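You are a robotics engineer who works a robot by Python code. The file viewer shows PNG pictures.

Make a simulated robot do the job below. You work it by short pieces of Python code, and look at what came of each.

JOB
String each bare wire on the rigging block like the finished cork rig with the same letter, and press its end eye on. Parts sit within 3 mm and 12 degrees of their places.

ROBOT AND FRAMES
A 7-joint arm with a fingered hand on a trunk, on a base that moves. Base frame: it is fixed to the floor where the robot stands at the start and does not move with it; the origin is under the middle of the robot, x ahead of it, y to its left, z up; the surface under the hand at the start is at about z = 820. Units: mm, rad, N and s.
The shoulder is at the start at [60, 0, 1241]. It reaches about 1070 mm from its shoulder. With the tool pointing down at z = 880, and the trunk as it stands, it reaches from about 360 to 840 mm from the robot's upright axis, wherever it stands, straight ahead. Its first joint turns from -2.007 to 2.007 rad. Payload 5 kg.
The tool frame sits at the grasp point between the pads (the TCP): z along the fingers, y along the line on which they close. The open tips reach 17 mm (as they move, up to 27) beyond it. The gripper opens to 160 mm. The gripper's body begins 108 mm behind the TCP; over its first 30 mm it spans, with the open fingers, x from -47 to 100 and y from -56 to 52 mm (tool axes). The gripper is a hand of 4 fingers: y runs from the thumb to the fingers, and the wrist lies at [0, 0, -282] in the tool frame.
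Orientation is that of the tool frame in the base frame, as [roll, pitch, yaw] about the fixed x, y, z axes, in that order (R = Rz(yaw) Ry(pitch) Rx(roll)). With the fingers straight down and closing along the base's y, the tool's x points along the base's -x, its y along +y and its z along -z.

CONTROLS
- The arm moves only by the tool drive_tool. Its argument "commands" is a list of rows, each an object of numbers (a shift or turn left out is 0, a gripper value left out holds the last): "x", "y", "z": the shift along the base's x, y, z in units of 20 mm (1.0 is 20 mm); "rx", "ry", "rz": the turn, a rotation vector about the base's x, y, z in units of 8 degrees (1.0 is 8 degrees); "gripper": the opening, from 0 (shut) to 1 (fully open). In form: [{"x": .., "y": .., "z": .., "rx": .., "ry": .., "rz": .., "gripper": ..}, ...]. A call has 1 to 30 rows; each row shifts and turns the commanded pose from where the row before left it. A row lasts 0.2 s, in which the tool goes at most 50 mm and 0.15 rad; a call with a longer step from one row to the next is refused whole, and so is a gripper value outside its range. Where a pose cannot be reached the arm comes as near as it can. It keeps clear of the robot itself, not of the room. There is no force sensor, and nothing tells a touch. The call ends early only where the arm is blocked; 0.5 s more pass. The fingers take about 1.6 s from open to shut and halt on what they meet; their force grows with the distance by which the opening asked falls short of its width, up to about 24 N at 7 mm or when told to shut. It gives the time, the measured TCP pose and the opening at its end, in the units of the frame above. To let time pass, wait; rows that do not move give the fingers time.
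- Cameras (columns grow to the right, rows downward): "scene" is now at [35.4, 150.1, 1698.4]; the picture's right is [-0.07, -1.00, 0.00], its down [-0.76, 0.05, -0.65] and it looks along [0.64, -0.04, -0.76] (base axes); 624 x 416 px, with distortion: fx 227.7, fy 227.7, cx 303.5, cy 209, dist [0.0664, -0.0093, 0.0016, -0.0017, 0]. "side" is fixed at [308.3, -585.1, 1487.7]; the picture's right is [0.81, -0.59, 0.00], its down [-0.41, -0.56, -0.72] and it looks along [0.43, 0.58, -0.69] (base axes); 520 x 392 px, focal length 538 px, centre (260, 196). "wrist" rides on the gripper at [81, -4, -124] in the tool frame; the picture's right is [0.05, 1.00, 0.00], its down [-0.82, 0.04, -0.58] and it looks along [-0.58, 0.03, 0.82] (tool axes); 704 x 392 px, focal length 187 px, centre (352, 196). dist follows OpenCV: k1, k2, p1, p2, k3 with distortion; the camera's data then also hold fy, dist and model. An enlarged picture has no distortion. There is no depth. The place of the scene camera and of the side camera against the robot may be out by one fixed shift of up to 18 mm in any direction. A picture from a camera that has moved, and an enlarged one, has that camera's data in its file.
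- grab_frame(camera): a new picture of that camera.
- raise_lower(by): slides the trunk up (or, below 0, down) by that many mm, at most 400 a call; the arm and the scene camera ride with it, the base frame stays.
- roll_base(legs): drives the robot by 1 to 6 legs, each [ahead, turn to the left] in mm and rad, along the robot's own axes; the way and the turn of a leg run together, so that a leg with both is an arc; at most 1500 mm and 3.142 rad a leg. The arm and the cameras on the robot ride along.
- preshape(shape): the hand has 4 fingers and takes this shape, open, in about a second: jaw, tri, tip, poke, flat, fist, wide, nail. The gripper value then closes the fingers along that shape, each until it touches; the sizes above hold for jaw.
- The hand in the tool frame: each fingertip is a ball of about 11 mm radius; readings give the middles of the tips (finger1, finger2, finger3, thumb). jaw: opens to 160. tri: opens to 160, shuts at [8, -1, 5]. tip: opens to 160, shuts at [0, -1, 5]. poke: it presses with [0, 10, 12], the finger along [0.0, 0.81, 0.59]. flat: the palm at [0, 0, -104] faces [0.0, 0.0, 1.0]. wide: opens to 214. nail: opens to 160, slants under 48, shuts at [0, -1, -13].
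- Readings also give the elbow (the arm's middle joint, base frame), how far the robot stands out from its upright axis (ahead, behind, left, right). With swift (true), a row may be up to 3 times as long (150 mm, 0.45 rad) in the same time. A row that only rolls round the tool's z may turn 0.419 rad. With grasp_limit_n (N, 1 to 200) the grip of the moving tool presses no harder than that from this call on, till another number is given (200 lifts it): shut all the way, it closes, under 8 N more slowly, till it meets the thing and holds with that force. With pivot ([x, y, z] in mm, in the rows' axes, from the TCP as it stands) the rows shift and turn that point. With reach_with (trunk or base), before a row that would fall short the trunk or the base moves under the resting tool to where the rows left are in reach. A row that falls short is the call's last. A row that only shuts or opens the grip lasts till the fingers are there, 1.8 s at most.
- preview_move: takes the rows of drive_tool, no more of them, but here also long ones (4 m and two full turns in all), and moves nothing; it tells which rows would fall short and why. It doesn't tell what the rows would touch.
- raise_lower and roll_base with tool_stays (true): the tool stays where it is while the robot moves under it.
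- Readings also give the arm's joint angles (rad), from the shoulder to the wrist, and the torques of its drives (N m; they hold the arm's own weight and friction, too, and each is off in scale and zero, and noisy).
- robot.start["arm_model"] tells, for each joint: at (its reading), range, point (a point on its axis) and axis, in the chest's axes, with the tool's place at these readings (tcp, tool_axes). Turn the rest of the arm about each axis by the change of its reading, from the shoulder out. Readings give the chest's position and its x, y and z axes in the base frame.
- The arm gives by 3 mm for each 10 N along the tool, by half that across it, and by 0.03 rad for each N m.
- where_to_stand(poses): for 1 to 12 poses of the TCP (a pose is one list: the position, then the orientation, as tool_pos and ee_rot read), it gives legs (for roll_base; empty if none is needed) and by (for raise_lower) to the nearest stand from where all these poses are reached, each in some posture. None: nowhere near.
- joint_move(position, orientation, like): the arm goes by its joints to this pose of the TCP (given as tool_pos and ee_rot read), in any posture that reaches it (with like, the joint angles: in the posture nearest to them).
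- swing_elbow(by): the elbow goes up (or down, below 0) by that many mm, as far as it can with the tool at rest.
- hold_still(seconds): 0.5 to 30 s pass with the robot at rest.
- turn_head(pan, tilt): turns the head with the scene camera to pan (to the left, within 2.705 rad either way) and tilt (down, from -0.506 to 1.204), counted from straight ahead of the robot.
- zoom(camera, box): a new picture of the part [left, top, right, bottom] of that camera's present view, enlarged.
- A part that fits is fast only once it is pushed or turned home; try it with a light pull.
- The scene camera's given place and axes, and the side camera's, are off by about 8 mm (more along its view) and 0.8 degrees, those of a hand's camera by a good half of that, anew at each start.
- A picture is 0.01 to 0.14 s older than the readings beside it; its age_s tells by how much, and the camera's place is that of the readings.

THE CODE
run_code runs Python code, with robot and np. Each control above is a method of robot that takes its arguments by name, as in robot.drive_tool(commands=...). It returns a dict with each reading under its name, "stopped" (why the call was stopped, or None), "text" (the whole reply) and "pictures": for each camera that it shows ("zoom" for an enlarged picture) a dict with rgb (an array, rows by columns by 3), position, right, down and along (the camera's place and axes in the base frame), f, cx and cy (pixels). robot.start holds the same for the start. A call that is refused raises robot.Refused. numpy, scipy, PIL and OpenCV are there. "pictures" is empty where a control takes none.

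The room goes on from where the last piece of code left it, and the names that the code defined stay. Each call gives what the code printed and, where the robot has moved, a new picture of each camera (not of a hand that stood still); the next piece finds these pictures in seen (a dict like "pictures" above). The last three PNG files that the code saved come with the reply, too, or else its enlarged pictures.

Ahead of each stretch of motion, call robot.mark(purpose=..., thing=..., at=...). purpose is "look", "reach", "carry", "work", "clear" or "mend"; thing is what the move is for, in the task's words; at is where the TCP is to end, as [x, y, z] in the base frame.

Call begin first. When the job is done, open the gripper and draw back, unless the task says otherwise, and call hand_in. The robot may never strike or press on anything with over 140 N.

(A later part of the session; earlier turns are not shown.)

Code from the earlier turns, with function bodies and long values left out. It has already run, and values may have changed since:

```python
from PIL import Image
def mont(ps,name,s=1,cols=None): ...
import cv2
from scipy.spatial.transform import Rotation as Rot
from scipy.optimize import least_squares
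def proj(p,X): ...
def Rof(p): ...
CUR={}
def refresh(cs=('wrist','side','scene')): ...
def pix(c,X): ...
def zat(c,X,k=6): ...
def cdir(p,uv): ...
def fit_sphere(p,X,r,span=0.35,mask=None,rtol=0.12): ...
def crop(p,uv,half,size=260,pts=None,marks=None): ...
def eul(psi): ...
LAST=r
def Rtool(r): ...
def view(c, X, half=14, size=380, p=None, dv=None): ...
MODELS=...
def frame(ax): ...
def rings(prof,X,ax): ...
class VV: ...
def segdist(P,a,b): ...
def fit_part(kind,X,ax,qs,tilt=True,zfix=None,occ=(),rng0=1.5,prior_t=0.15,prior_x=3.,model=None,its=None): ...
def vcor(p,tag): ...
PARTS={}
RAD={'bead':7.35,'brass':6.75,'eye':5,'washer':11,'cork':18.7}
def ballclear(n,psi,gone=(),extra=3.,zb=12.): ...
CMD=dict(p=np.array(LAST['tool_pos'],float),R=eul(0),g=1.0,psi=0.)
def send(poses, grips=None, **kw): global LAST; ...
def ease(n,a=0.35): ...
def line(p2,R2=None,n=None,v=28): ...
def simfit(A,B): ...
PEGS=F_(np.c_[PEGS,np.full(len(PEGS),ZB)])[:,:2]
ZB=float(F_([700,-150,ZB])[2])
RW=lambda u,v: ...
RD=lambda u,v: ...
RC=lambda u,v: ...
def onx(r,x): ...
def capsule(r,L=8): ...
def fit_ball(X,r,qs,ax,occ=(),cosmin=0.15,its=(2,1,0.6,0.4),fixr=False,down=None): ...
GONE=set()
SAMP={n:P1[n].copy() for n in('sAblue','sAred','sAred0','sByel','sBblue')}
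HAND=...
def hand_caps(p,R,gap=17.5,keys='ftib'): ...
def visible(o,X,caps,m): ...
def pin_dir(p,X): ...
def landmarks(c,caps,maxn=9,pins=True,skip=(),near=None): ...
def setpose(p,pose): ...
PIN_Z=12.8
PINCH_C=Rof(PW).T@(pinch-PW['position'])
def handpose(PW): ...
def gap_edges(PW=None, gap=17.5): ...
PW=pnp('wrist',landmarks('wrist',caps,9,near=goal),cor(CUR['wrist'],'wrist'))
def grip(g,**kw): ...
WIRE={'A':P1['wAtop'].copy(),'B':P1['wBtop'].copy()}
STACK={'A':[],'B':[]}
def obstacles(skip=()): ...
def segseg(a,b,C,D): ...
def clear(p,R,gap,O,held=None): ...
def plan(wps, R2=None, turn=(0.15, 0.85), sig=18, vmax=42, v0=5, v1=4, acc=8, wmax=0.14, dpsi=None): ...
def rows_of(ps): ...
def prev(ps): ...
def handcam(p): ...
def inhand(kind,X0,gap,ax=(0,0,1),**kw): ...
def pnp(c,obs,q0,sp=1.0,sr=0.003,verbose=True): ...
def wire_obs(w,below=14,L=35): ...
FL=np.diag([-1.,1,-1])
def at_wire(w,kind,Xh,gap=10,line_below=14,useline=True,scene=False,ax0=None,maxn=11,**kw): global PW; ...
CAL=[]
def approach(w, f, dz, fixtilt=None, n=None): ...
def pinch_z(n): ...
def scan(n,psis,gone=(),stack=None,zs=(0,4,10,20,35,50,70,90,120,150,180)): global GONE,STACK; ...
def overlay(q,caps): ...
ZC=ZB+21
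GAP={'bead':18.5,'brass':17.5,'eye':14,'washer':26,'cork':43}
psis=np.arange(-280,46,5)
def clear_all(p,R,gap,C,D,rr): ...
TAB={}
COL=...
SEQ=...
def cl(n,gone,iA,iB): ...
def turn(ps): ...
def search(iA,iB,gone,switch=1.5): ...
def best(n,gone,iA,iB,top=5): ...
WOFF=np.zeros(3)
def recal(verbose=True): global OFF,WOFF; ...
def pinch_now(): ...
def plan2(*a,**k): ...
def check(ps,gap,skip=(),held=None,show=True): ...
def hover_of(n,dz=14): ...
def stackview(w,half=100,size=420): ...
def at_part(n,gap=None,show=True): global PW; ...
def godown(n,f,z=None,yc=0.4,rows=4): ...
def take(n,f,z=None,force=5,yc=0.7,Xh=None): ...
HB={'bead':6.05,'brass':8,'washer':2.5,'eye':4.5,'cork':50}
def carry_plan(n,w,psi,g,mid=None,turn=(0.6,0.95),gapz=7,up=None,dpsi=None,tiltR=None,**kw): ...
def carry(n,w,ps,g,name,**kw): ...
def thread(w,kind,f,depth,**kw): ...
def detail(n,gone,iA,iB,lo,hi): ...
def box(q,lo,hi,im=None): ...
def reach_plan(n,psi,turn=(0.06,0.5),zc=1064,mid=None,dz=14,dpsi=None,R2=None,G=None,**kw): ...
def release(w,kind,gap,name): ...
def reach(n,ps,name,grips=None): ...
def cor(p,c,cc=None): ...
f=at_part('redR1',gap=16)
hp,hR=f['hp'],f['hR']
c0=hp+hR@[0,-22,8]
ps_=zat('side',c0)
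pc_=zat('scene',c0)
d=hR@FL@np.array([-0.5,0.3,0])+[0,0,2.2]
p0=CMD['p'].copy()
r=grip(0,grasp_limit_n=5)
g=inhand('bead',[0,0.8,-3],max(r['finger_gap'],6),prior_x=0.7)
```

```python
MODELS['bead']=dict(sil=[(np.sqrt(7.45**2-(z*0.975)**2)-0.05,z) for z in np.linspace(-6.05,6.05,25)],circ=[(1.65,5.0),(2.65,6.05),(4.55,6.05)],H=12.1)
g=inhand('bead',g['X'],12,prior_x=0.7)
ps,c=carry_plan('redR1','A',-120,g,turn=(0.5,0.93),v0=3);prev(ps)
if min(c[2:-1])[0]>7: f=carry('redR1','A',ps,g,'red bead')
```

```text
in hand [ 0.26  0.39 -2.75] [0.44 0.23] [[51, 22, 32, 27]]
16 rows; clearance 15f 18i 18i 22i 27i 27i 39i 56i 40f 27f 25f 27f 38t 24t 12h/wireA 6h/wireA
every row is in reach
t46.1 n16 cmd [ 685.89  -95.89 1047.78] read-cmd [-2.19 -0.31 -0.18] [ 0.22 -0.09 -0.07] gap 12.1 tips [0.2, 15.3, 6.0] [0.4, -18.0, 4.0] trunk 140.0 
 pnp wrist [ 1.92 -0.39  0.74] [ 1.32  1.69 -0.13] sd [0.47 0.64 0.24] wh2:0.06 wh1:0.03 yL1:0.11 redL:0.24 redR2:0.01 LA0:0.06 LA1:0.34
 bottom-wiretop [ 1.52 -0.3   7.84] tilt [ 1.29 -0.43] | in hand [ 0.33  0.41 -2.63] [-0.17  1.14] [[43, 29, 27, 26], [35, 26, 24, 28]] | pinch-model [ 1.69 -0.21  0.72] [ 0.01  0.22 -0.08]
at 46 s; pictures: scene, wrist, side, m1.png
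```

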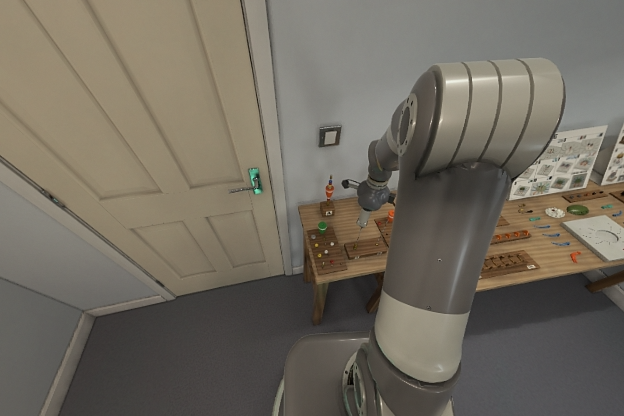

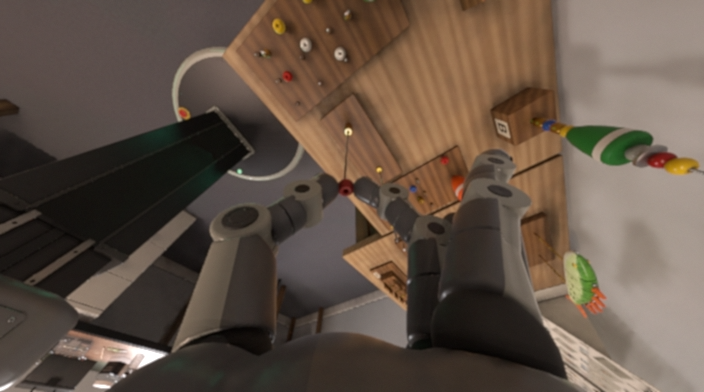

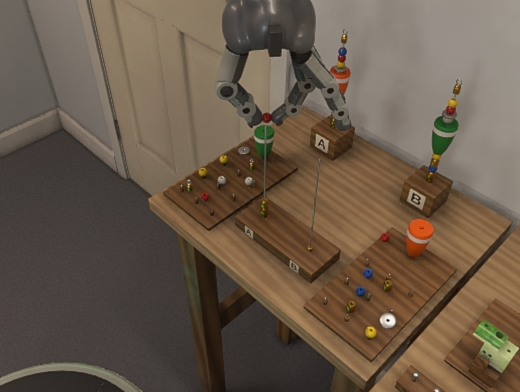

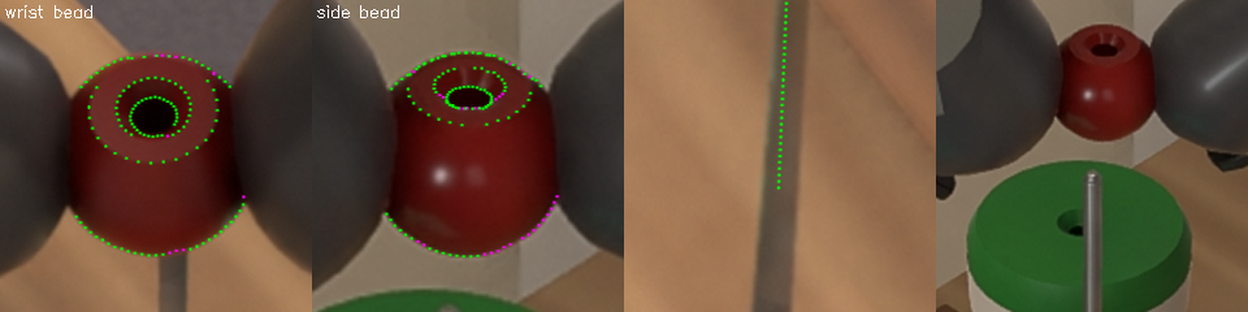

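```python
def pnp(c,obs,q0,sp=1.0,sr=0.0025,verbose=True):
    R0=Rof(q0);o=q0['position'];piv=PINCH_C if c=='wrist' else np.zeros(3);c0=o+R0@piv
    def pose(x):
        R=Rot.from_rotvec(x[3:]).as_matrix()@R0;return c0+x[:3]-R@piv,R
    def res(x,raw=False):
        oo,R=pose(x);es=[]
        for n,X,d,s in obs:
            if n.startswith('L'):
                nn=np.cross(R@d,[0,0,1]);es.append(np.array([(X-oo)@nn/np.linalg.norm(nn)]))
            else: es.append(np.cross(X-oo,R@d))
        if raw: return es
        return np.concatenate([e/s/np.sqrt(np.sqrt(1+(e@e)/s/s/4)) for e,(n,X,d,s) in zip(es,obs)]+[x[:3]/sp,x[3:]/sr])
    s=least_squares(res,np.zeros(6),x_scale=[1,1,1,.003,.003,.003]);x=s.x
    sd=np.sqrt(np.diag(np.linalg.inv(s.jac.T@s.jac)))
    if verbose: print(' pnp',c,x[:3],'sd',sd[:3],' '.join('%s:%.2f'%(ob[0],np.linalg.norm(e)) for ob,e in zip(obs,res(x,True))))
    oo,R=pose(x)
    return dict(position=oo,right=R[:,0],down=R[:,1],along=R[:,2])
def wire_pt(q,X,L=8,r=1.1,rng=3.0):
    # centre line of an upright wire near X, from both of its edges
    v=VV(q,np.asarray(X,float));oo=np.arange(-rng-r-1,rng+r+1,0.03);zs=np.linspace(-L/2,L/2,25)
    C=v.to(X+zs[:,None]*[0,0,1]);I=v.samp(C[:,None]+oo[None,:,None]*[1,0]).mean(0)
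    k=max(2,int(v.mmpx/0.03*0.8));G=np.zeros(len(oo));G[k:-k]=np.linalg.norm(I[2*k:]-I[:-2*k],axis=1);G=np.sqrt(G)
    best=(-1,0,0)
    for m in range(int(0.93*r/0.03),int(1.1*r/0.03)+1):
        S=G[:-2*m]*G[2*m:];j=S.argmax()
        if S[j]>best[0]: best=(S[j],oo[j+m],m*0.03)
    P=v.back(np.array([best[1],0.]));return P,best
def wire_obs(w,below=14,L=35):
    top=WIRE[w];zlow=ZC+sum(MODELS[k]['H'] for k in STACK[w]);z0=top[2]-below-5;obs=[];pts=[]
    zs=[z for z in(z0,z0-14,z0-30) if z>zlow+4]
    p=zat('wrist',top-[0,0,below+12]);q=cor(p,'wrist')
    for i,z in enumerate(zs):
        X=np.r_[top[:2],z];P,b=wire_pt(q,X)
        if b[0]>3: uv=proj(q,P);pts.append(uv);obs.append(('L%s%d'%(w,i),X,cdir(p,uv),0.12))
    return obs,crop(p,proj(q,top-[0,0,below+12]),70,240,None,pts)
def landmarks(c,caps,maxn=9,pins=True,skip=(),near=None):
    q=cor(CUR[c],c);h,w=CUR[c]['rgb'].shape[:2];o=q['position'];cand=[]
    for n,P in PARTS.items():
        if n not in GONE and n not in skip and P['kind'] in('bead','brass') : cand.append((n,P['X'],P['kind']))
    cand+=[(n,X,'bead') for n,X in SAMP.items()]
    if pins:
        for i,g in enumerate(PEGS[:18]):
            if all(n in GONE or np.linalg.norm(P['X'][:2]-g)>(3 if P['kind']!='washer' else 16) for n,P in PARTS.items()): cand.append(('p%d'%i,np.r_[g,ZB+PIN_Z],'pin'))
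    O=[(a,b,r,n) for n,a,b,r in obstacles() if n.startswith(('wire','cork')) or n in('green','orange')]
    ok=[]
    for n,X,k in cand:
        z=(X-o)@q['along']
        if z<40: continue
        u,v=pix(c,X);m=q['f']*(9 if k!='pin' else 4)/z*np.linalg.norm(X-o)/z*1.1
        if not(m<u<w-m and m<v<h-m) or (c=='wrist' and v>335): continue
        if not visible(o,X,caps,6 if k!='pin' else 2) or not visible(o,X,[a[:3] for a in O],3): continue
        ok.append((np.linalg.norm(X-(o if near is None else near))*(1.0 if k=='bead' else 1.3 if k=='brass' else 1.8),n,X,k))
    obs=[]
    for _,n,X,k in sorted(ok,key=lambda a:a[0])[:maxn]:
        p=zat(c,X)
        if k=='bead':
            f=fit_sphere(p,X,7.35,rtol=0.06)
            if f and f['n']>=65: obs.append((n,X,f['d'],0.12))
        elif k=='brass':
            qq=cor(p,c);f=fit_part(k,X,[0,0,1],[qq],tilt=False);d=Rof(qq).T@(f['X']-qq['position']);obs.append((n,X,d/np.linalg.norm(d),0.2))
        else:
            d=pin_dir(p,X)
            if d is not None: obs.append((n,X,d,0.35))
    return obs
SAMP['sBred']=SAMP['sByel']-[0,0,12.15]
def at_wire(w,kind,Xh,gap=10,line_below=14,useline=True,ax0=None,maxn=16,cal=True,**kw):
    global PW
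    hp0=pinch_now();caps=hand_caps(hp0,CMD['R'].as_matrix(),gap,'fti')
    ob=landmarks('wrist',caps+[(hp0,hp0-[0,0,10 if kind!='cork' else 45],RAD[kind])],maxn);ims=[]
    if useline: o2,im=wire_obs(w,line_below);ob+=o2;ims.append(im)
    PW=pnp('wrist',ob,cor(CUR['wrist'],'wrist'),1.0)
    hp,hR=handpose(PW);X0=hp+hR@FL@np.asarray(Xh,float);Xc=X0-([0,0,20] if kind=='cork' else 0)
    qs=[setpose(zat('wrist',Xc,6 if kind!='cork' else 4),PW),cor(zat('side',Xc,6 if kind!='cork' else 5),'side')]
    occ=hand_caps(hp,hR,gap,'ft')
    f=fit_part(kind,X0,hR@FL@np.array(ax0 if ax0 is not None else [0,0,1.]),qs,occ=occ,**kw)
    f=fit_part(kind,f['X'],f['ax'],qs,occ=occ,**{**kw,'its':(0.8,0.5,0.35,0.3)})
    B=f['X']-f['ax']*HB[kind];f['B']=B;f['hp']=hp;f['hR']=hR
    f['Xh']=FL@hR.T@(f['X']-hp);f['axh']=FL@hR.T@f['ax']
    P,b=wire_pt(qs[1],WIRE[w]-[0,0,line_below-6],rng=2)
    print(' bottom-wiretop',B-WIRE[w]-[0,0,1.1],'tilt',np.degrees(f['ax'][:2]),'| in hand',f['Xh'],np.degrees(f['axh'][:2]),f['stat'],'| wire in side %.2f'%b[1],'| rot',np.degrees(Rot.from_matrix(hR@CMD['R'].as_matrix().T).as_rotvec()))
    f['ims']+=ims+[VV(qs[1],WIRE[w]+[0,0,4]).render(20,240)]
    if cal: CAL.append((CMD['p'].copy(),CMD['R'],hp,hR))
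    return f
CAL.pop()
f=at_wire('A','bead',f['Xh'],ax0=f['axh'],gap=12);mont(f['ims'],'m1.png',1.3)
```

```text
pnp wrist [1.64 0.15 0.45] sd [0.12 0.15 0.13] sBred:0.12 wh2:0.06 wh1:0.07 yL1:0.04 redL:0.39 sBblue:0.22 redR2:0.08 p8:0.22 p7:0.24 p5:0.29 p4:0.33 p2:0.41 p1:0.43 p0:0.44 p15:0.49 p16:0.46 LA0:0.02 LA1:0.03 LA2:0.01
 bottom-wiretop [1.5  0.05 7.63] tilt [ 1.38 -0.37] | in hand [ 0.32  0.45 -2.57] [-0.21  1.25] [[44, 25, 27, 25], [38, 21, 24, 23]] | wire in side 0.40 | rot [-0.08  0.19 -0.07]
at 46 s; pictures: m1.png
```

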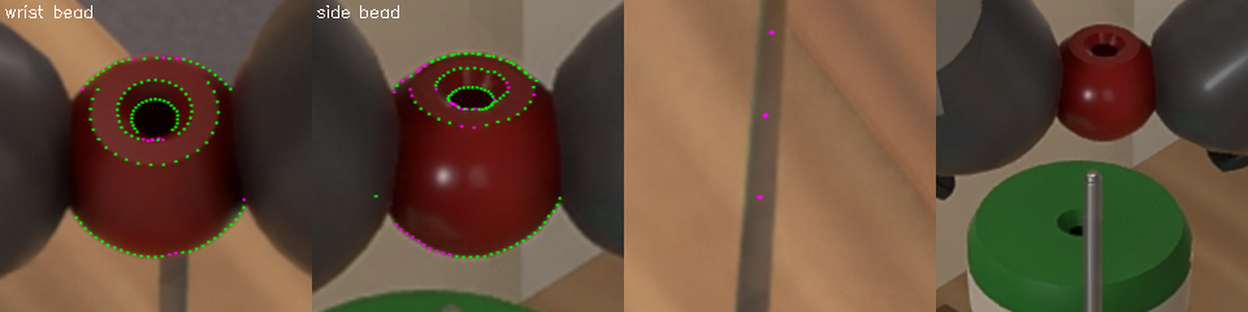

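```python
for w in 'AB':
    out=[]
    for z in(1020,1005,985,950,915,895):
        X=np.r_[WIRE[w][:2],z];P,b=wire_pt(cor(zat('side',X),'side'),X,rng=2);out.append((z,round(b[1],2),round(b[2],2)))
    print(w,out)
f['B']=f['B']-0.1*np.array([.79,-.61,0])
f2=thread('A','bead',f,8)
```

```text
A [(1020, np.float64(0.4), 1.02), (1005, np.float64(0.37), 1.02), (985, np.float64(0.31), 1.02), (950, np.float64(0.25), 1.05), (915, np.float64(0.28), 1.05), (895, np.float64(0.16), 1.17)]
B [(1020, np.float64(0.34), 1.02), (1005, np.float64(0.04), 1.17), (985, np.float64(0.04), 1.17), (950, np.float64(0.01), 1.2), (915, np.float64(0.01), 1.2), (895, np.float64(0.01), 1.2)]
t47.5 n5 cmd [ 684.42  -95.99 1032.15] read-cmd [-1.02 -0.41  0.75] [ 0.22 -0.09 -0.07] gap 12.1 tips [0.2, 15.3, 6.0] [0.4, -18.0, 4.0] trunk 140.0 
 pnp wrist [ 0.8  -0.5   0.65] sd [0.14 0.21 0.14] wh2:0.09 wh1:0.07 yL1:0.03 redL:0.40 sBblue:0.07 redR2:0.14 p8:0.14 p7:0.23 p5:0.31 p4:0.34 p2:0.39 p1:0.46 p0:0.54 p15:0.38 p16:0.32 p17:0.26 LA0:0.03 LA1:0.01 LA2:0.00
 bottom-wiretop [-0.78 -0.46 -7.46] tilt [ 1.78 -0.64] | in hand [ 0.11  0.41 -2.23] [-0.35  1.7 ] [[41, 28, 26, 25], [26, 25, 26, 30]] | wire in side 0.40 | rot [ 0.09  0.13 -0.06]
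at 47 s; pictures: scene, wrist, side, m1.png
```

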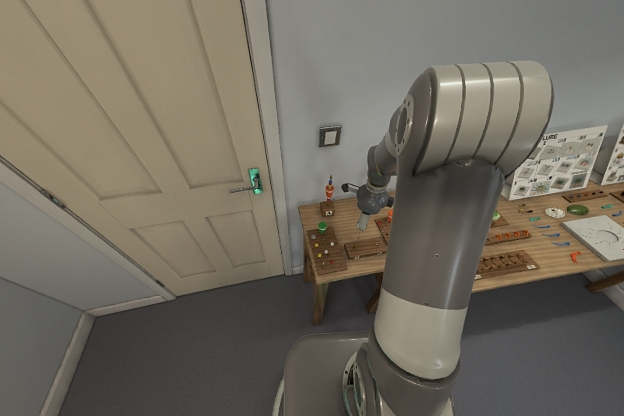

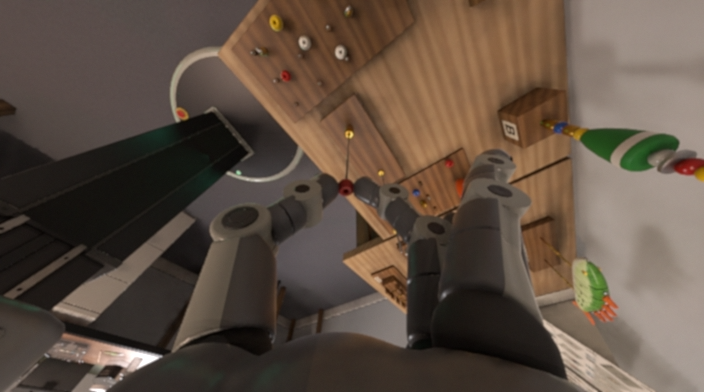

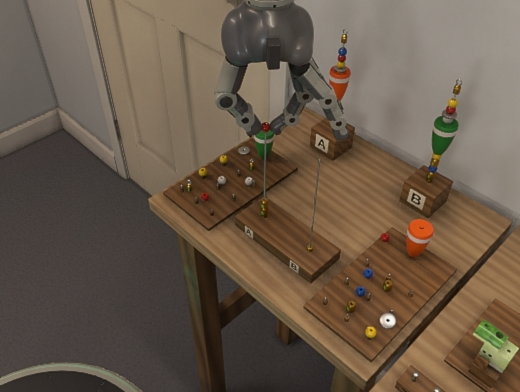

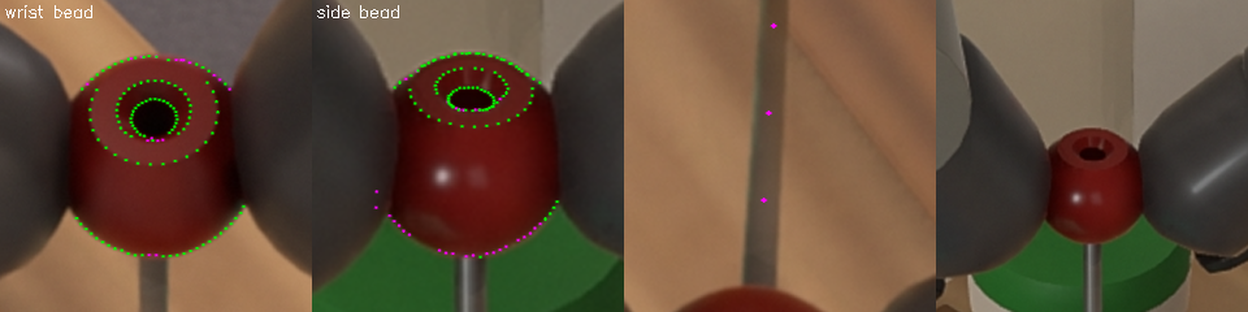

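```python
HAND['t'].append(([0,-27,11.5],[0,-40,1],3.2));HAND['f'].append(([0,22,10.5],[0,33,3],2.6))   # nails
def hand_caps(p,R,gap=17.5,keys='ftib'):
    out=[];d=(gap-17.5)/2
    for k in keys:
        for i,(a,b,r) in enumerate(HAND[k]):
            a=np.array(a,float);b=np.array(b,float)
            if k in'ft':
                s=1 if k=='f' else -1;a[1]+=s*d*(1,.8,.45,1)[i];b[1]+=s*d*(.8,.45,0,.9)[i]
            if k in'ft' and i==3:
                for sx in(-5,0,5): out.append((p+R@(a+[sx,0,-abs(sx)*0.15]),p+R@(b+[sx,0,0]),r))
            else: out.append((p+R@a,p+R@b,r))
    return out
def pinch_z(n):
    P=PARTS[n]
    if P['kind']=='cork': return P['X'][2]+1
    return max(ZB+14.6,P['X'][2]+2.8)
def fine(n,lo,hi,step=3,gap=None,gone=(),dz=0):
    global GONE
    g0=set(GONE);GONE=GONE|set(gone);O=obstacles([n]);GONE=g0;P=PARTS[n]
    C=np.array([o[1] for o in O]);D=np.array([o[2] for o in O]);rr=np.array([o[3] for o in O]);out=[]
    for ps in np.arange(lo,hi+0.1,step):
        R=eul(ps).as_matrix();b=[]
        for k in 'ftib':
            d=np.min([segseg(a,bb,C,D)-rr-r for z in(0,6,18,35,60,90,130) for a,bb,r in hand_caps(np.r_[P['X'][:2],pinch_z(n)+dz+z],R,gap or GAP[P['kind']],k)],0);b.append('%s%.1f/%s'%(k,d.min(),O[d.argmin()][0]))
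        print(n,ps,' '.join(b))
hp,hR=f2['hp'],f2['hR'];Image.fromarray(overlay(cor(zat('side',hp),'side'),hand_caps(hp,hR,12,'ft'))).resize((780,588)).save('m1.png')
fine('br2',-134,-116);fine('br1',-131,-110)
```

```text
br2 -134.0 f-1.4/pin17 t0.3/bl1 i19.8/orange b59.7/orange
br2 -131.0 f0.1/pin17 t-1.1/bl1 i16.3/orange b59.3/orange
br2 -128.0 f1.1/peg17 t-2.3/bl1 i12.7/orange b58.9/orange
br2 -125.0 f2.3/peg17 t-3.2/bl1 i9.1/orange b58.6/orange
br2 -122.0 f3.6/peg17 t-3.5/bl1 i5.4/orange b58.4/orange
br2 -119.0 f5.0/peg17 t-3.3/bl1 i1.7/orange b58.2/orange
br2 -116.0 f6.3/peg17 t-3.3/bl1 i-2.1/orange b58.1/orange
br1 -131.0 f9.0/peg13 t-1.2/peg9 i12.7/pin17 b45.4/wireB
br1 -128.0 f8.1/peg13 t-0.0/peg9 i11.4/pin17 b40.8/wireB
br1 -125.0 f6.7/peg13 t1.4/peg9 i11.3/pin17 b36.3/wireB
br1 -122.0 f5.4/peg13 t3.0/peg9 i12.4/pin17 b31.9/wireB
br1 -119.0 f4.0/peg13 t4.7/peg9 i14.6/pin17 b27.6/wireB
br1 -116.0 f2.6/peg13 t4.4/peg10 i17.6/pin17 b23.4/wireB
br1 -113.0 f1.4/peg13 t3.5/peg10 i12.3/orange b19.5/wireB
br1 -110.0 f0.3/peg13 t2.7/peg10 i6.6/orange b16.0/wireB
at 47 s; pictures: m1.png
```

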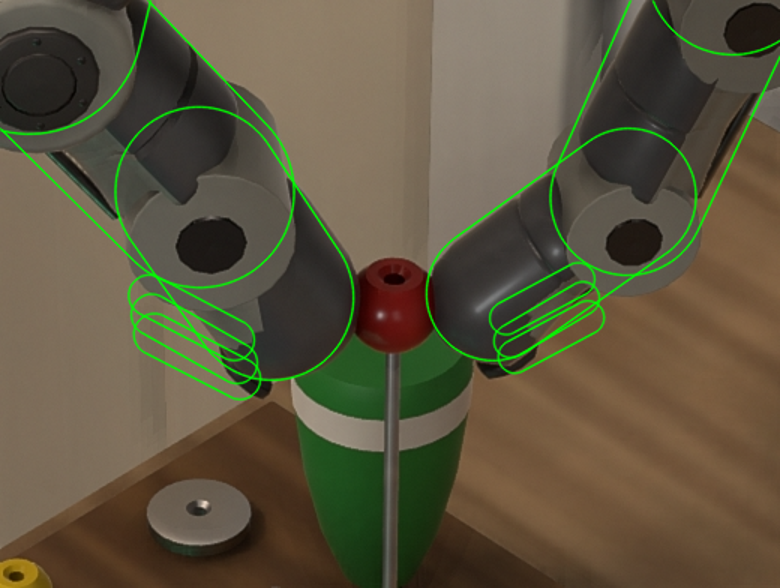

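```python
HAND['t'][3]=([0,-23.5,12.2],[0,-33,2],2.2);HAND['f'][3]=([0,19.5,11],[0,28,5],2.0)
def maketab():
    for n,P in PARTS.items():
        if n in GONE: TAB.pop(n,None);continue
        O=obstacles([n])
        for w,z in(('A',ZC+56.2),('B',ZC+56.2)):
            X=WIRE[w];O+=[('low'+w,np.r_[X[:2],ZC],np.r_[X[:2],z],7.5),('cork'+w,np.r_[X[:2],z+30],np.r_[X[:2],z+54],19.5),('cork'+w,np.r_[X[:2],z+54],X+[0,0,14],8)]
        C=np.array([o[1] for o in O]);D=np.array([o[2] for o in O]);rr=np.array([o[3] for o in O]);nm=np.array([o[0] for o in O])
        M=np.array([np.min([clear_all(np.r_[P['X'][:2],pinch_z(n)+z],eul(ps).as_matrix(),GAP[P['kind']],C,D,rr) for z in(0,6,18,35,60,90,130)],0) for ps in psis])
        keys=np.array([k if (k in PARTS or k.startswith('cork')) else 'static' for k in nm])
        tall=np.array([k.startswith(('wire','cork','low','sA','sB')) or k in('green','orange') for k in nm]);M=np.where(tall[None],M-3,M)
        TAB[n]={k:M[:,keys==k].min(1) for k in set(keys)}
maketab()
def search(iA,iB,gone,lw='A',switch=1.5):
    beam=[(0,iA,iB,frozenset(gone),lw,0,[])]
    while beam[0][1]+beam[0][2]<20:
        nb={}
        for c,a,b,g,lw,lg,pl in beam:
            for w,i in(('A',a),('B',b)):
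                if i>=10: continue
                for n in TAB:
                    if n in g or COL[n]!=SEQ[w][i]: continue
                    k=cl(n,g,a,b);pen=np.maximum(0,4-k)**2*0.6+turn(psis)/90
                    for grp in(0,1):
                        m=(psis>-50) if grp else (psis<=-50);j=np.where(m)[0][pen[m].argmin()]
                        c2=c+pen[j]+switch*(w!=lw)+0.8*(grp!=lg);key=(a+(w=='A'),b+(w=='B'),g|{n},w,grp)
                        if key not in nb or nb[key][0]>c2: nb[key]=(c2,*key,pl+[(w,n,int(psis[j]),round(float(k[j]),1))])
        beam=sorted(nb.values(),key=lambda x:x[0])[:1500]
    return round(float(beam[0][0]),1),beam[0][-1]
def turn(ps): return np.minimum(np.abs(ps-np.clip(ps,22,40)),np.abs(ps-np.clip(ps,-145,-110)))
print(search(3,0,GONE));print(search(3,0,GONE,switch=20))
fine('br2',-134,-119);fine('br1',-131,-116)
```

```text
(6.4, [('A', 'wh2', -110, 2.7), ('A', 'orange', -145, 22.0), ('A', 'washR', -145, 8.1), ('A', 'yL1', -175, 4.3), ('A', 'redR2', -145, 15.1), ('B', 'br1', -125, 4.1), ('B', 'bl1', -95, 3.4), ('B', 'br2', -120, 4.2), ('B', 'yR', -145, 9.1), ('B', 'green', -145, 18.1), ('B', 'wh1', -125, 4.1), ('B', 'washL', -145, 4.7), ('B', 'redL', -210, 4.3), ('B', 'yL2', -120, 5.5), ('B', 'eye2', -145, 11.1), ('A', 'bl2', -170, 4.7), ('A', 'eye1', -210, 4.4)])
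(25.8, [('A', 'wh2', -110, 2.7), ('A', 'orange', -145, 22.0), ('A', 'washR', -145, 8.1), ('A', 'yR', -145, 9.1), ('A', 'redR2', -145, 15.1), ('A', 'bl2', -270, 2.5), ('A', 'eye1', -210, 4.4), ('B', 'br1', -125, 4.1), ('B', 'bl1', -95, 3.4), ('B', 'br2', -120, 4.2), ('B', 'yL1', -175, 4.3), ('B', 'green', -145, 18.1), ('B', 'wh1', -125, 4.1), ('B', 'washL', -145, 4.7), ('B', 'redL', -210, 4.3), ('B', 'yL2', -120, 5.5), ('B', 'eye2', -145, 11.1)])
br2 -134.0 f1.2/pin17 t3.5/bl2 i19.8/orange b59.7/orange
br2 -131.0 f2.0/pin17 t2.5/bl1 i16.3/orange b59.3/orange
br2 -128.0 f2.7/peg17 t1.8/bl1 i12.7/orange b58.9/orange
br2 -125.0 f3.6/peg17 t1.4/bl1 i9.1/orange b58.6/orange
br2 -122.0 f4.7/peg17 t1.3/bl1 i5.4/orange b58.4/orange
br2 -119.0 f5.9/peg17 t1.6/bl1 i1.7/orange b58.2/orange
br1 -131.0 f9.0/peg13 t2.1/pin9 i12.7/pin17 b45.4/wireB
br1 -128.0 f8.1/peg13 t3.1/peg9 i11.4/pin17 b40.8/wireB
br1 -125.0 f7.2/peg13 t4.1/peg9 i11.3/pin17 b36.3/wireB
br1 -122.0 f6.2/peg13 t5.3/peg9 i12.4/pin17 b31.9/wireB
br1 -119.0 f4.9/peg13 t5.2/peg10 i14.6/pin17 b27.6/wireB
br1 -116.0 f3.6/peg13 t4.4/peg10 i17.6/pin17 b23.4/wireB
at 47 s; pictures: none, as the robot has not moved
```

```python
best('wh1',GONE,3,0);best('wh2',GONE,3,0)
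fine('wh2',-118,-97);fine('wh1',-134,-113)
```

```text
wh1 [(-5, 3.5, 'static'), (-20, -0.2, 'static'), (-275, -0.4, 'static'), (10, -1.4, 'yL1'), (-125, -2.2, 'yL1')]
wh2 [(-110, 2.7, 'static'), (-275, 1.5, 'eye1'), (-125, 0.3, 'static'), (-205, -1.0, 'static'), (40, -1.1, 'static')]
wh2 -118.0 f1.4/peg8 t7.1/wh1 i19.1/green b34.8/wireA
wh2 -115.0 f1.9/peg8 t7.5/wh1 i16.0/green b34.3/wireA
wh2 -112.0 f2.4/peg8 t8.1/wh1 i12.8/green b34.1/wireA
wh2 -109.0 f2.9/peg8 t9.0/wh1 i9.5/green b34.2/wireA
wh2 -106.0 f3.4/peg8 t10.0/wh1 i6.3/green b34.4/wireA
wh2 -103.0 f3.9/peg8 t11.2/wh1 i3.0/green b34.9/wireA
wh2 -100.0 f4.4/peg8 t12.5/wh1 i-0.3/green b35.6/wireA
wh2 -97.0 f4.9/peg8 t13.6/peg8 i-3.5/green b36.6/wireA
wh1 -134.0 f7.2/wh2 t-5.2/yL1 i16.1/green b62.1/wireA
wh1 -131.0 f7.0/wh2 t-4.0/yL1 i11.8/green b62.4/wireA
wh1 -128.0 f7.0/wh2 t-3.1/yL1 i7.4/green b62.9/wireA
wh1 -125.0 f7.2/wh2 t-2.2/yL1 i2.9/green b63.4/wireA
wh1 -122.0 f7.5/wh2 t-1.2/yL1 i-1.7/green b64.0/wireA
wh1 -119.0 f6.5/peg7 t-0.2/yL1 i-6.4/green b64.8/wireA
wh1 -116.0 f5.3/peg7 t0.9/yL1 i-11.1/green b65.6/wireA
wh1 -113.0 f4.2/peg7 t2.0/yL1 i-15.8/green b65.0/wireA
at 47 s; pictures: none, as the robot has not moved
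```

```python
recal()
def next_part(w,kind,oldname,n,psi,name,minc=6,**kw):
    ps,c=reach_plan(n,psi,**kw)
    if min(c[1:-1])[0]<minc: print('too close');return None
    release(w,kind,max(GAP[PARTS[n]['kind']],2*RAD[kind]+3.5),oldname);sv_=stackview(w,size=392)
    f=reach(n,ps,name,[GAP[PARTS[n]['kind']]/160 if i>=3 else None for i in range(len(ps))])
    Image.fromarray(np.hstack([f['pw']['rgb'],zat('side',PARTS[n]['X']+[0,0,15])['rgb'][:,60:460],sv_[:,100:292]])).save('m1.png');return f
f=next_part('A','bead','red bead','wh2',-108,'white bead for wire A',turn=(0.07,0.35))
```

```text
OFF [ 0.35 -0.53  4.9 ] WOFF [ 0.11 -3.91  0.2 ] rms [0.29 0.31 0.4 ]
12 rows; clearance 8f/wireA 12f 23f 36f 54i 51i 40i 40i 34f 26f 16f 10f/pin8
t48.8 n1 cmd [ 684.42  -95.99 1032.15] read-cmd [-1.02 -0.41  0.55] [ 0.22 -0.09 -0.07] gap 17.2 tips [-0.2, 18.9, 6.1] [0.2, -21.5, 4.6] trunk 140.0 
t51.6 n12 cmd [720.1   -4.36 860.4 ] read-cmd [-1.   -1.04  1.6 ] [-0.15  0.09  0.08] gap 18.1 tips [0.7, 20.1, 6.2] [0.2, -21.5, 4.6] trunk 140.0 
 seen-map [0.08 0.23 0.  ] [[84, 25, 27, 24]]
 pnp wrist [1.02 0.38 0.46] sd [0.12 0.11 0.25] p8:0.54 wh1:0.09 p7:0.50 yL2:0.02 yL1:0.06 redL:0.16 p4:0.67 p1:0.77 p0:0.66 wh2:0.10
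 part in hand [  0.4   -0.82 -23.  ] edges [-9.58  9.48] | pinch above board 29.06 pinch-model [1.02 0.38 0.46] [-0.62  0.29  0.02]
at 52 s; pictures: scene, wrist, side, m1.png
```

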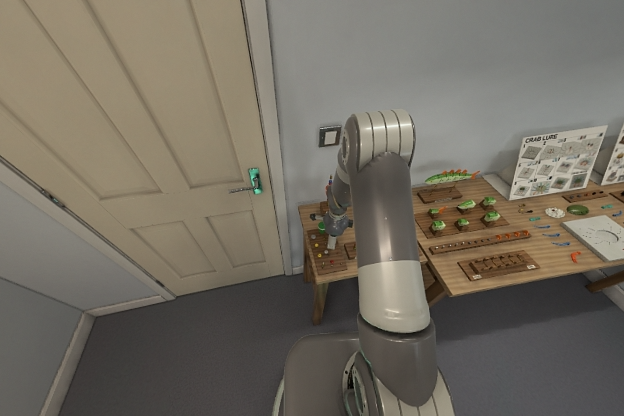

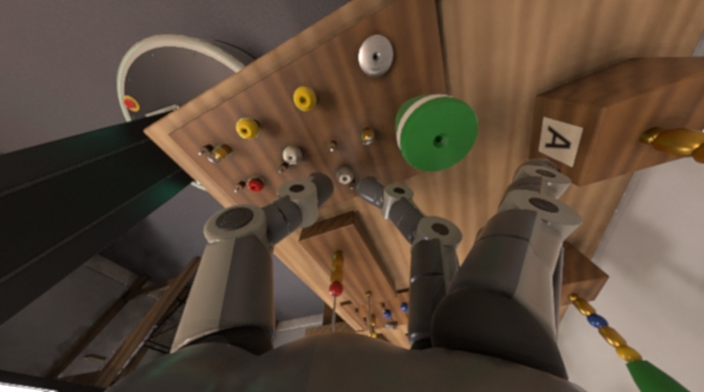

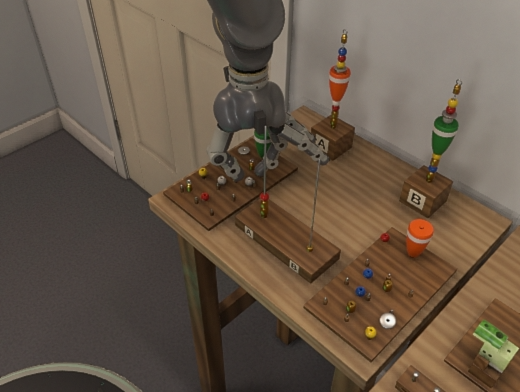

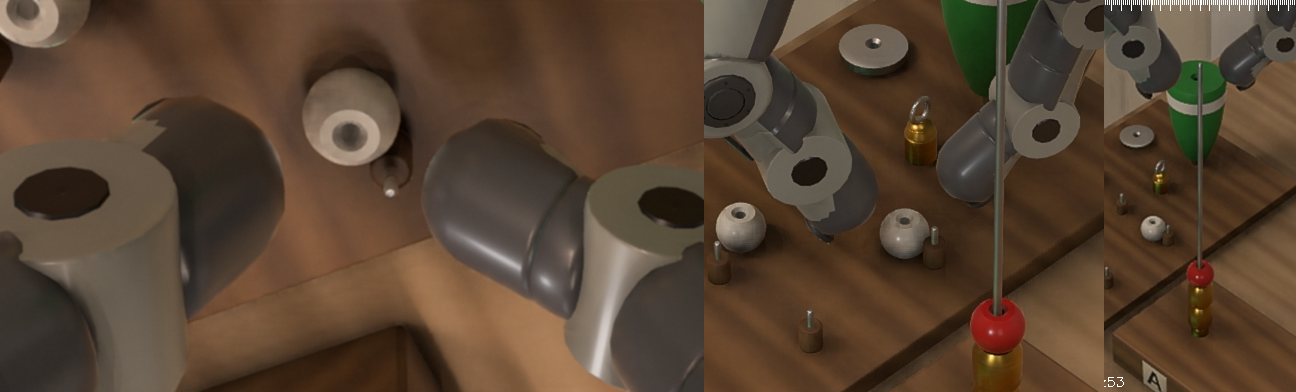

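```python
for n,X,d,s in landmarks('wrist',hand_caps(f['hp'],f['hR'],18.5,'fti'),12):
    dd=Rof(PW)@d;print(n,PW['position']+dd*((X-PW['position'])@dd)-X,dd)
g=take('wh2',f,z=ZB+14.5,yc=0.2)
mont(g['ims']+[view('side',PARTS['wh2']['X']+[0,0,4],25,240)],'m1.png',1.6)
```

```text
yL2 [-0.   -0.02  0.  ] [-0.25 -0.08 -0.97]
yL1 [ 0.02 -0.04 -0.  ] [-0.51 -0.11 -0.85]
wh1 [ 0.08 -0.02 -0.03] [-0.39 -0.29 -0.88]
wh2 [ 0.05  0.05 -0.03] [-0.17 -0.46 -0.87]
redL [ 0.02  0.13 -0.07] [-0.57 -0.34 -0.75]
p7 [-0.38 -0.28  0.18] [-0.2  -0.33 -0.92]
p8 [-0.26 -0.37  0.28] [-0.15 -0.53 -0.84]
p4 [-0.51 -0.22  0.38] [-0.46 -0.33 -0.82]
p0 [-0.46 -0.12  0.46] [-0.68 -0.13 -0.72]
sBblue [0.24 0.1  0.21] [ 0.54 -0.8  -0.24]
p1 [-0.5  -0.19  0.55] [-0.64 -0.32 -0.7 ]
p12 [-0.23 -0.35  0.91] [-0.1  -0.92 -0.38]
t52.7 n4 cmd [718.89  -4.67 845.84] read-cmd [-0.29 -1.13  1.26] [-0.17  0.02  0.08] gap 18.1 tips [0.7, 20.1, 6.2] [0.2, -21.5, 4.6] trunk 140.0 
t54.0 n1 cmd [718.89  -4.67 845.84] read-cmd [-0.19 -1.13  1.26] [-0.17  0.02  0.08] gap 7.8 tips [0.2, 13.8, 5.8] [0.5, -16.3, 3.5] trunk 140.0 
 in hand [-0.74 -0.11 -8.37] [0.46 0.58] [[42, 11, 29, 11]]
at 54 s; pictures: scene, wrist, side, m1.png
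```

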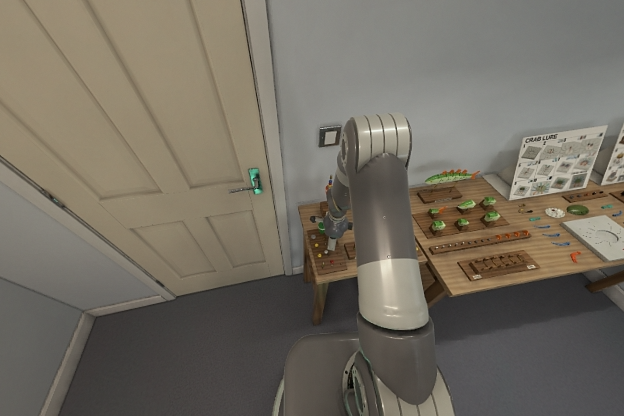

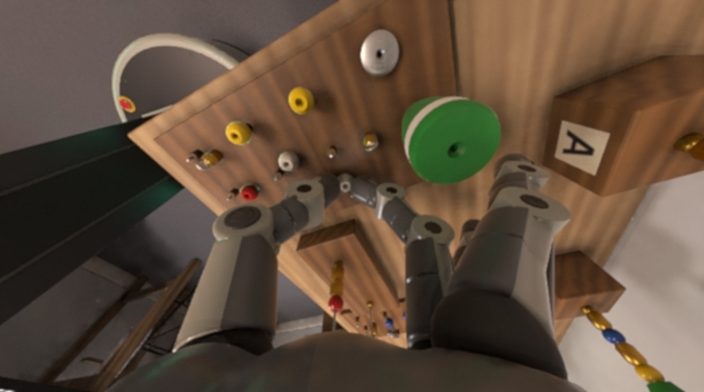

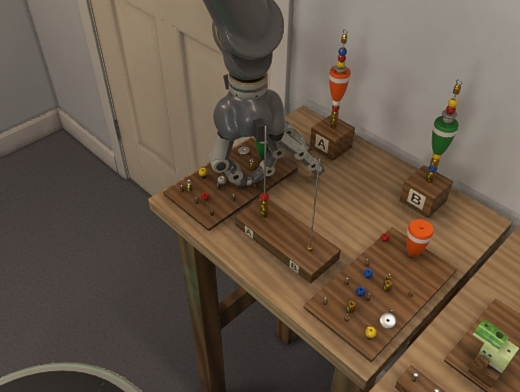

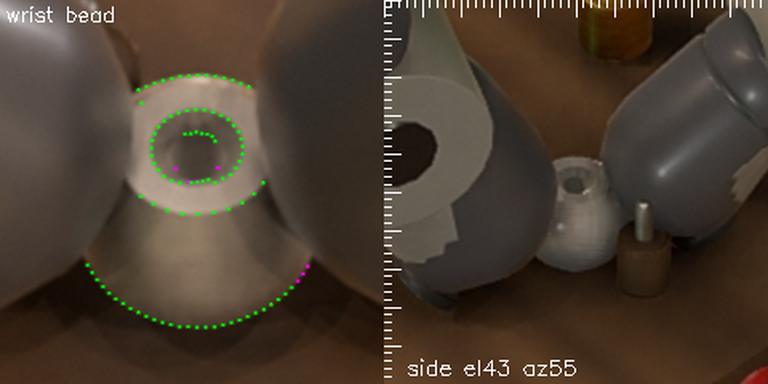

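```python
PIN_Z=13.6
robot.mark(purpose='carry',thing='white bead onto wire A',at=[float(WIRE['A'][0]),float(WIRE['A'][1]),1040])
r=send(line(CMD['p']+[0,0,9],n=2));refresh(['wrist','side'])
g1=inhand('bead',g['X'],7.5,prior_x=0.7)
mont(g1['ims']+[view('side',PARTS['wh2']['X']+[0,0,10],25,240)],'m1.png',1.6)
```

```text
t54.9 n2 cmd [718.89  -4.67 854.84] read-cmd [-1.19 -0.63  0.66] [-0.17  0.02  0.08] gap 6.4 tips [-0.2, 13.4, 7.4] [0.5, -16.3, 3.5] trunk 140.0 
 in hand [-1.1  -0.23 -8.47] [0.49 3.25] [[44, 0, 32, 10]]
at 55 s; pictures: scene, wrist, side, m1.png
```

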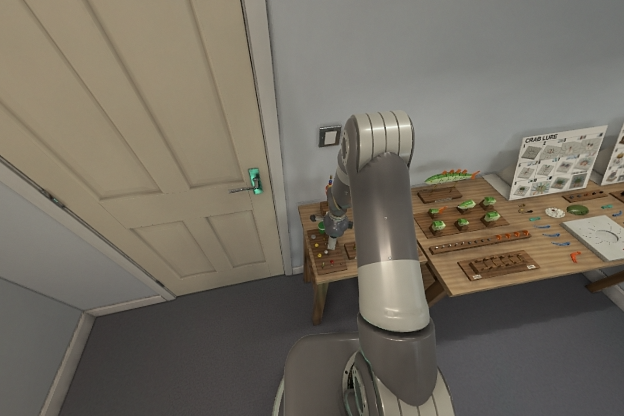

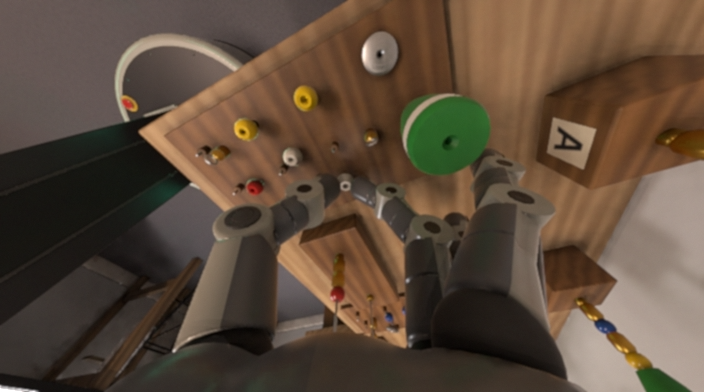

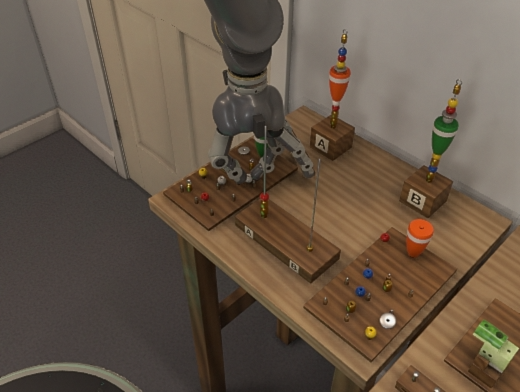

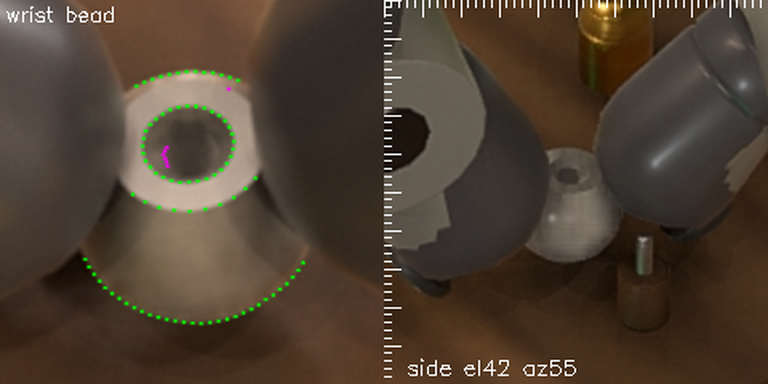

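```python
print(LAST['fingertips'])
HAND['i']+=[c for s in(1,-1) for c in(([s*30,100,-3],[s*30,92,-29],10.6),)]
def wire_top(q,X,r=1.2):
    # centre of the rounded tip, from the wire's edges and its end
    X=np.asarray(X,float);v=VV(q,X);P,b=wire_pt(q,X-[0,0,6],L=6);dx=v.to(P)[0]-v.to(X-[0,0,6])[0]
    oo=np.arange(-r-2.2,-r+2.0,0.03);I=np.mean([v.samp(np.stack([np.full_like(oo,dx+a),oo],1)) for a in(-.3,0,.3)],0)
    bg=np.median(I[:15],0);dv=np.linalg.norm(I-bg,axis=1);k=max(2,int(v.mmpx/0.03*0.8));G=np.zeros(len(oo));G[k:-k]=np.linalg.norm(I[2*k:]-I[:-2*k],axis=1)
    pk=[i for i in range(k+1,len(oo)-k-1) if G[i]>=G[i-1] and G[i]>=G[i+1] and G[i]>max(6,0.3*G.max())]
    if not pk: return None
    uv=np.array([dx,oo[pk[0]]+r]);return v.back(uv),uv,v.render(6,240,[uv,uv-[0,r]])
g=g1
ps,c=carry_plan('wh2','A',-125,g,turn=(0.6,0.93),gapz=13)
if min(c[2:-1])[0]>6: 
    f=carry('wh2','A',ps,g,'white bead',line_below=6)
    a=wire_top(setpose(zat('wrist',WIRE['A']),PW),WIRE['A']);b=wire_top(cor(zat('side',WIRE['A']),'side'),WIRE['A']);print(a[1],b[1])
    mont(f['ims']+[a[2],b[2]],'m1.png',1.2)
```

```text
[[29.6, 101.5, 1.2], [-0.2, 13.4, 7.4], [-29.8, 101.7, 1.2], [0.5, -16.3, 3.5]]
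12 rows; clearance 4h/pin8 11h/pin8 26i 32i 42i 42i 53i 57i 46h 29h 17h 12h/wireA
t57.8 n12 cmd [ 684.7   -97.56 1059.34] read-cmd [-1.   -0.44  0.86] [ 0.17  0.14 -0.05] gap 6.5 tips [-0.1, 14.4, 5.8] [0.5, -16.3, 3.5] trunk 140.0 
 pnp wrist [ 0.36 -0.53  0.51] sd [0.11 0.13 0.11] sBred:0.14 wh1:0.09 yL1:0.03 redL:0.41 sBblue:0.23 redR2:0.12 bl2:0.07 br2:0.15 p8:0.22 p7:0.26 p5:0.21 p4:0.24 p2:0.19 p1:0.18 p0:0.19 p15:0.11 LA0:0.01 LA1:0.01 LA2:0.02
 bottom-wiretop [ 0.28 -1.48 12.26] tilt [ 1.42 -0.58] | in hand [-0.42  0.11 -9.7 ] [0.04 1.22] [[30, 32, 15, 9], [28, 25, 21, 14]] | wire in side 0.37 | rot [-0.16  0.44 -0.03]
[ 0.   -0.04] [ 0.39 -1.33]
at 58 s; pictures: scene, wrist, side, m1.png
```

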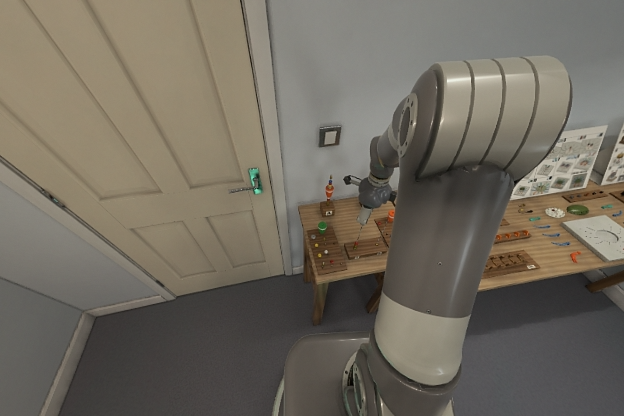

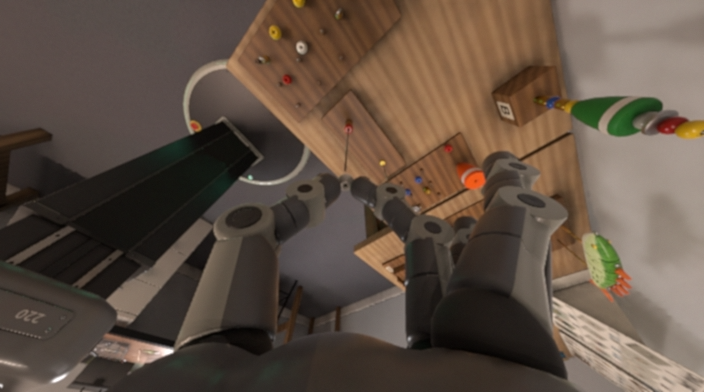

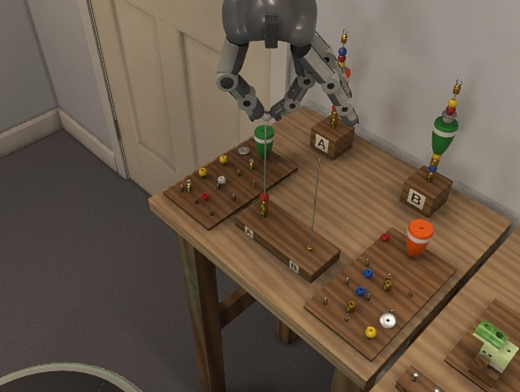

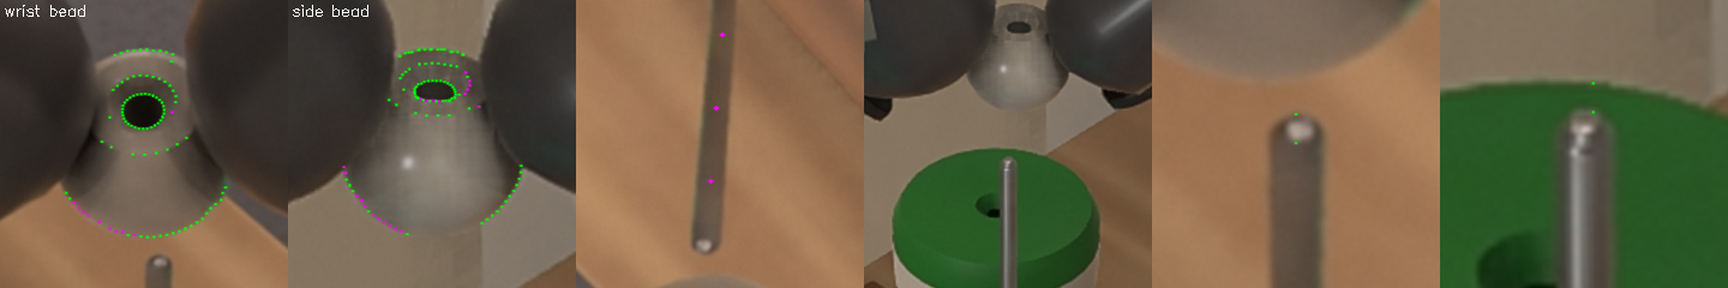

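```python
def approach(w,f,dz,fixtilt=None,n=None):
    B=f['B'];top=WIRE[w]+[0,0,1.2];h=B[2]-top[2]
    tl=np.degrees(np.arccos(f['ax'][2]));fix=tl>3 if fixtilt is None else fixtilt
    dR=Rot.from_rotvec(np.cross(f['ax'],[0,0,1])/max(np.sin(np.radians(tl)),1e-9)*np.radians(tl)) if fix else Rot.identity()
    b=B-(f['hp']-pinch_now())-CMD['p']-WOFF
    out=[];k=max(3 if h>9 else 2,int(np.ceil(tl/5)) if fix else 2);h1=max(2.5,dz) if h>2.5 else h
    lat=np.r_[(top-B)[:2],0]
    if not fix: lat[:2]-=f['ax'][:2]*min(max(-dz,0),10)*0.25
    for s in np.arange(1,k+1)/k:
        u=min(1,s*k/max(k-1,1)) if not fix else s
        Rs=Rot.from_rotvec(u*dR.as_rotvec());out.append((CMD['p']+b+u*lat+[0,0,s**1.3*(h1-h)]-Rs.apply(b),Rs*CMD['R']))
    p,R=out[-1]
    if dz<h1:
        m=n or int(np.ceil((h1-dz)/3.5))
        out+=[(p+[0,0,(dz-h1)*s],R) for s in (np.arange(1,m+1)/m)**1.15]
    return out
f2=thread('A','bead',f,8)
```

```text
t59.4 n6 cmd [ 684.37  -96.06 1039.18] read-cmd [-1.97  0.06  0.32] [0.07 0.2  0.06] gap 6.7 tips [-0.2, 12.8, 6.5] [0.2, -15.3, 3.5] trunk 140.0 
 pnp wrist [-0.32 -0.26  0.58] sd [0.14 0.17 0.12] wh1:0.05 yL1:0.02 redL:0.39 sBblue:0.12 redR2:0.05 bl2:0.06 br2:0.15 p8:0.21 p7:0.26 p5:0.21 p4:0.19 p2:0.22 p1:0.21 p0:0.22 p15:0.20 p16:0.29 LA0:0.01 LA1:0.01 LA2:0.00
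 bottom-wiretop [ 0.3  -0.7  -8.55] tilt [-6.41  5.89] | in hand [ -0.29   0.44 -10.5 ] [-0.76 -8.86] [[31, 31, 18, 11], [51, 26, 18, 15]] | wire in side 0.40 | rot [-0.18  0.41 -0.02]
at 59 s; pictures: scene, wrist, side, m1.png
```

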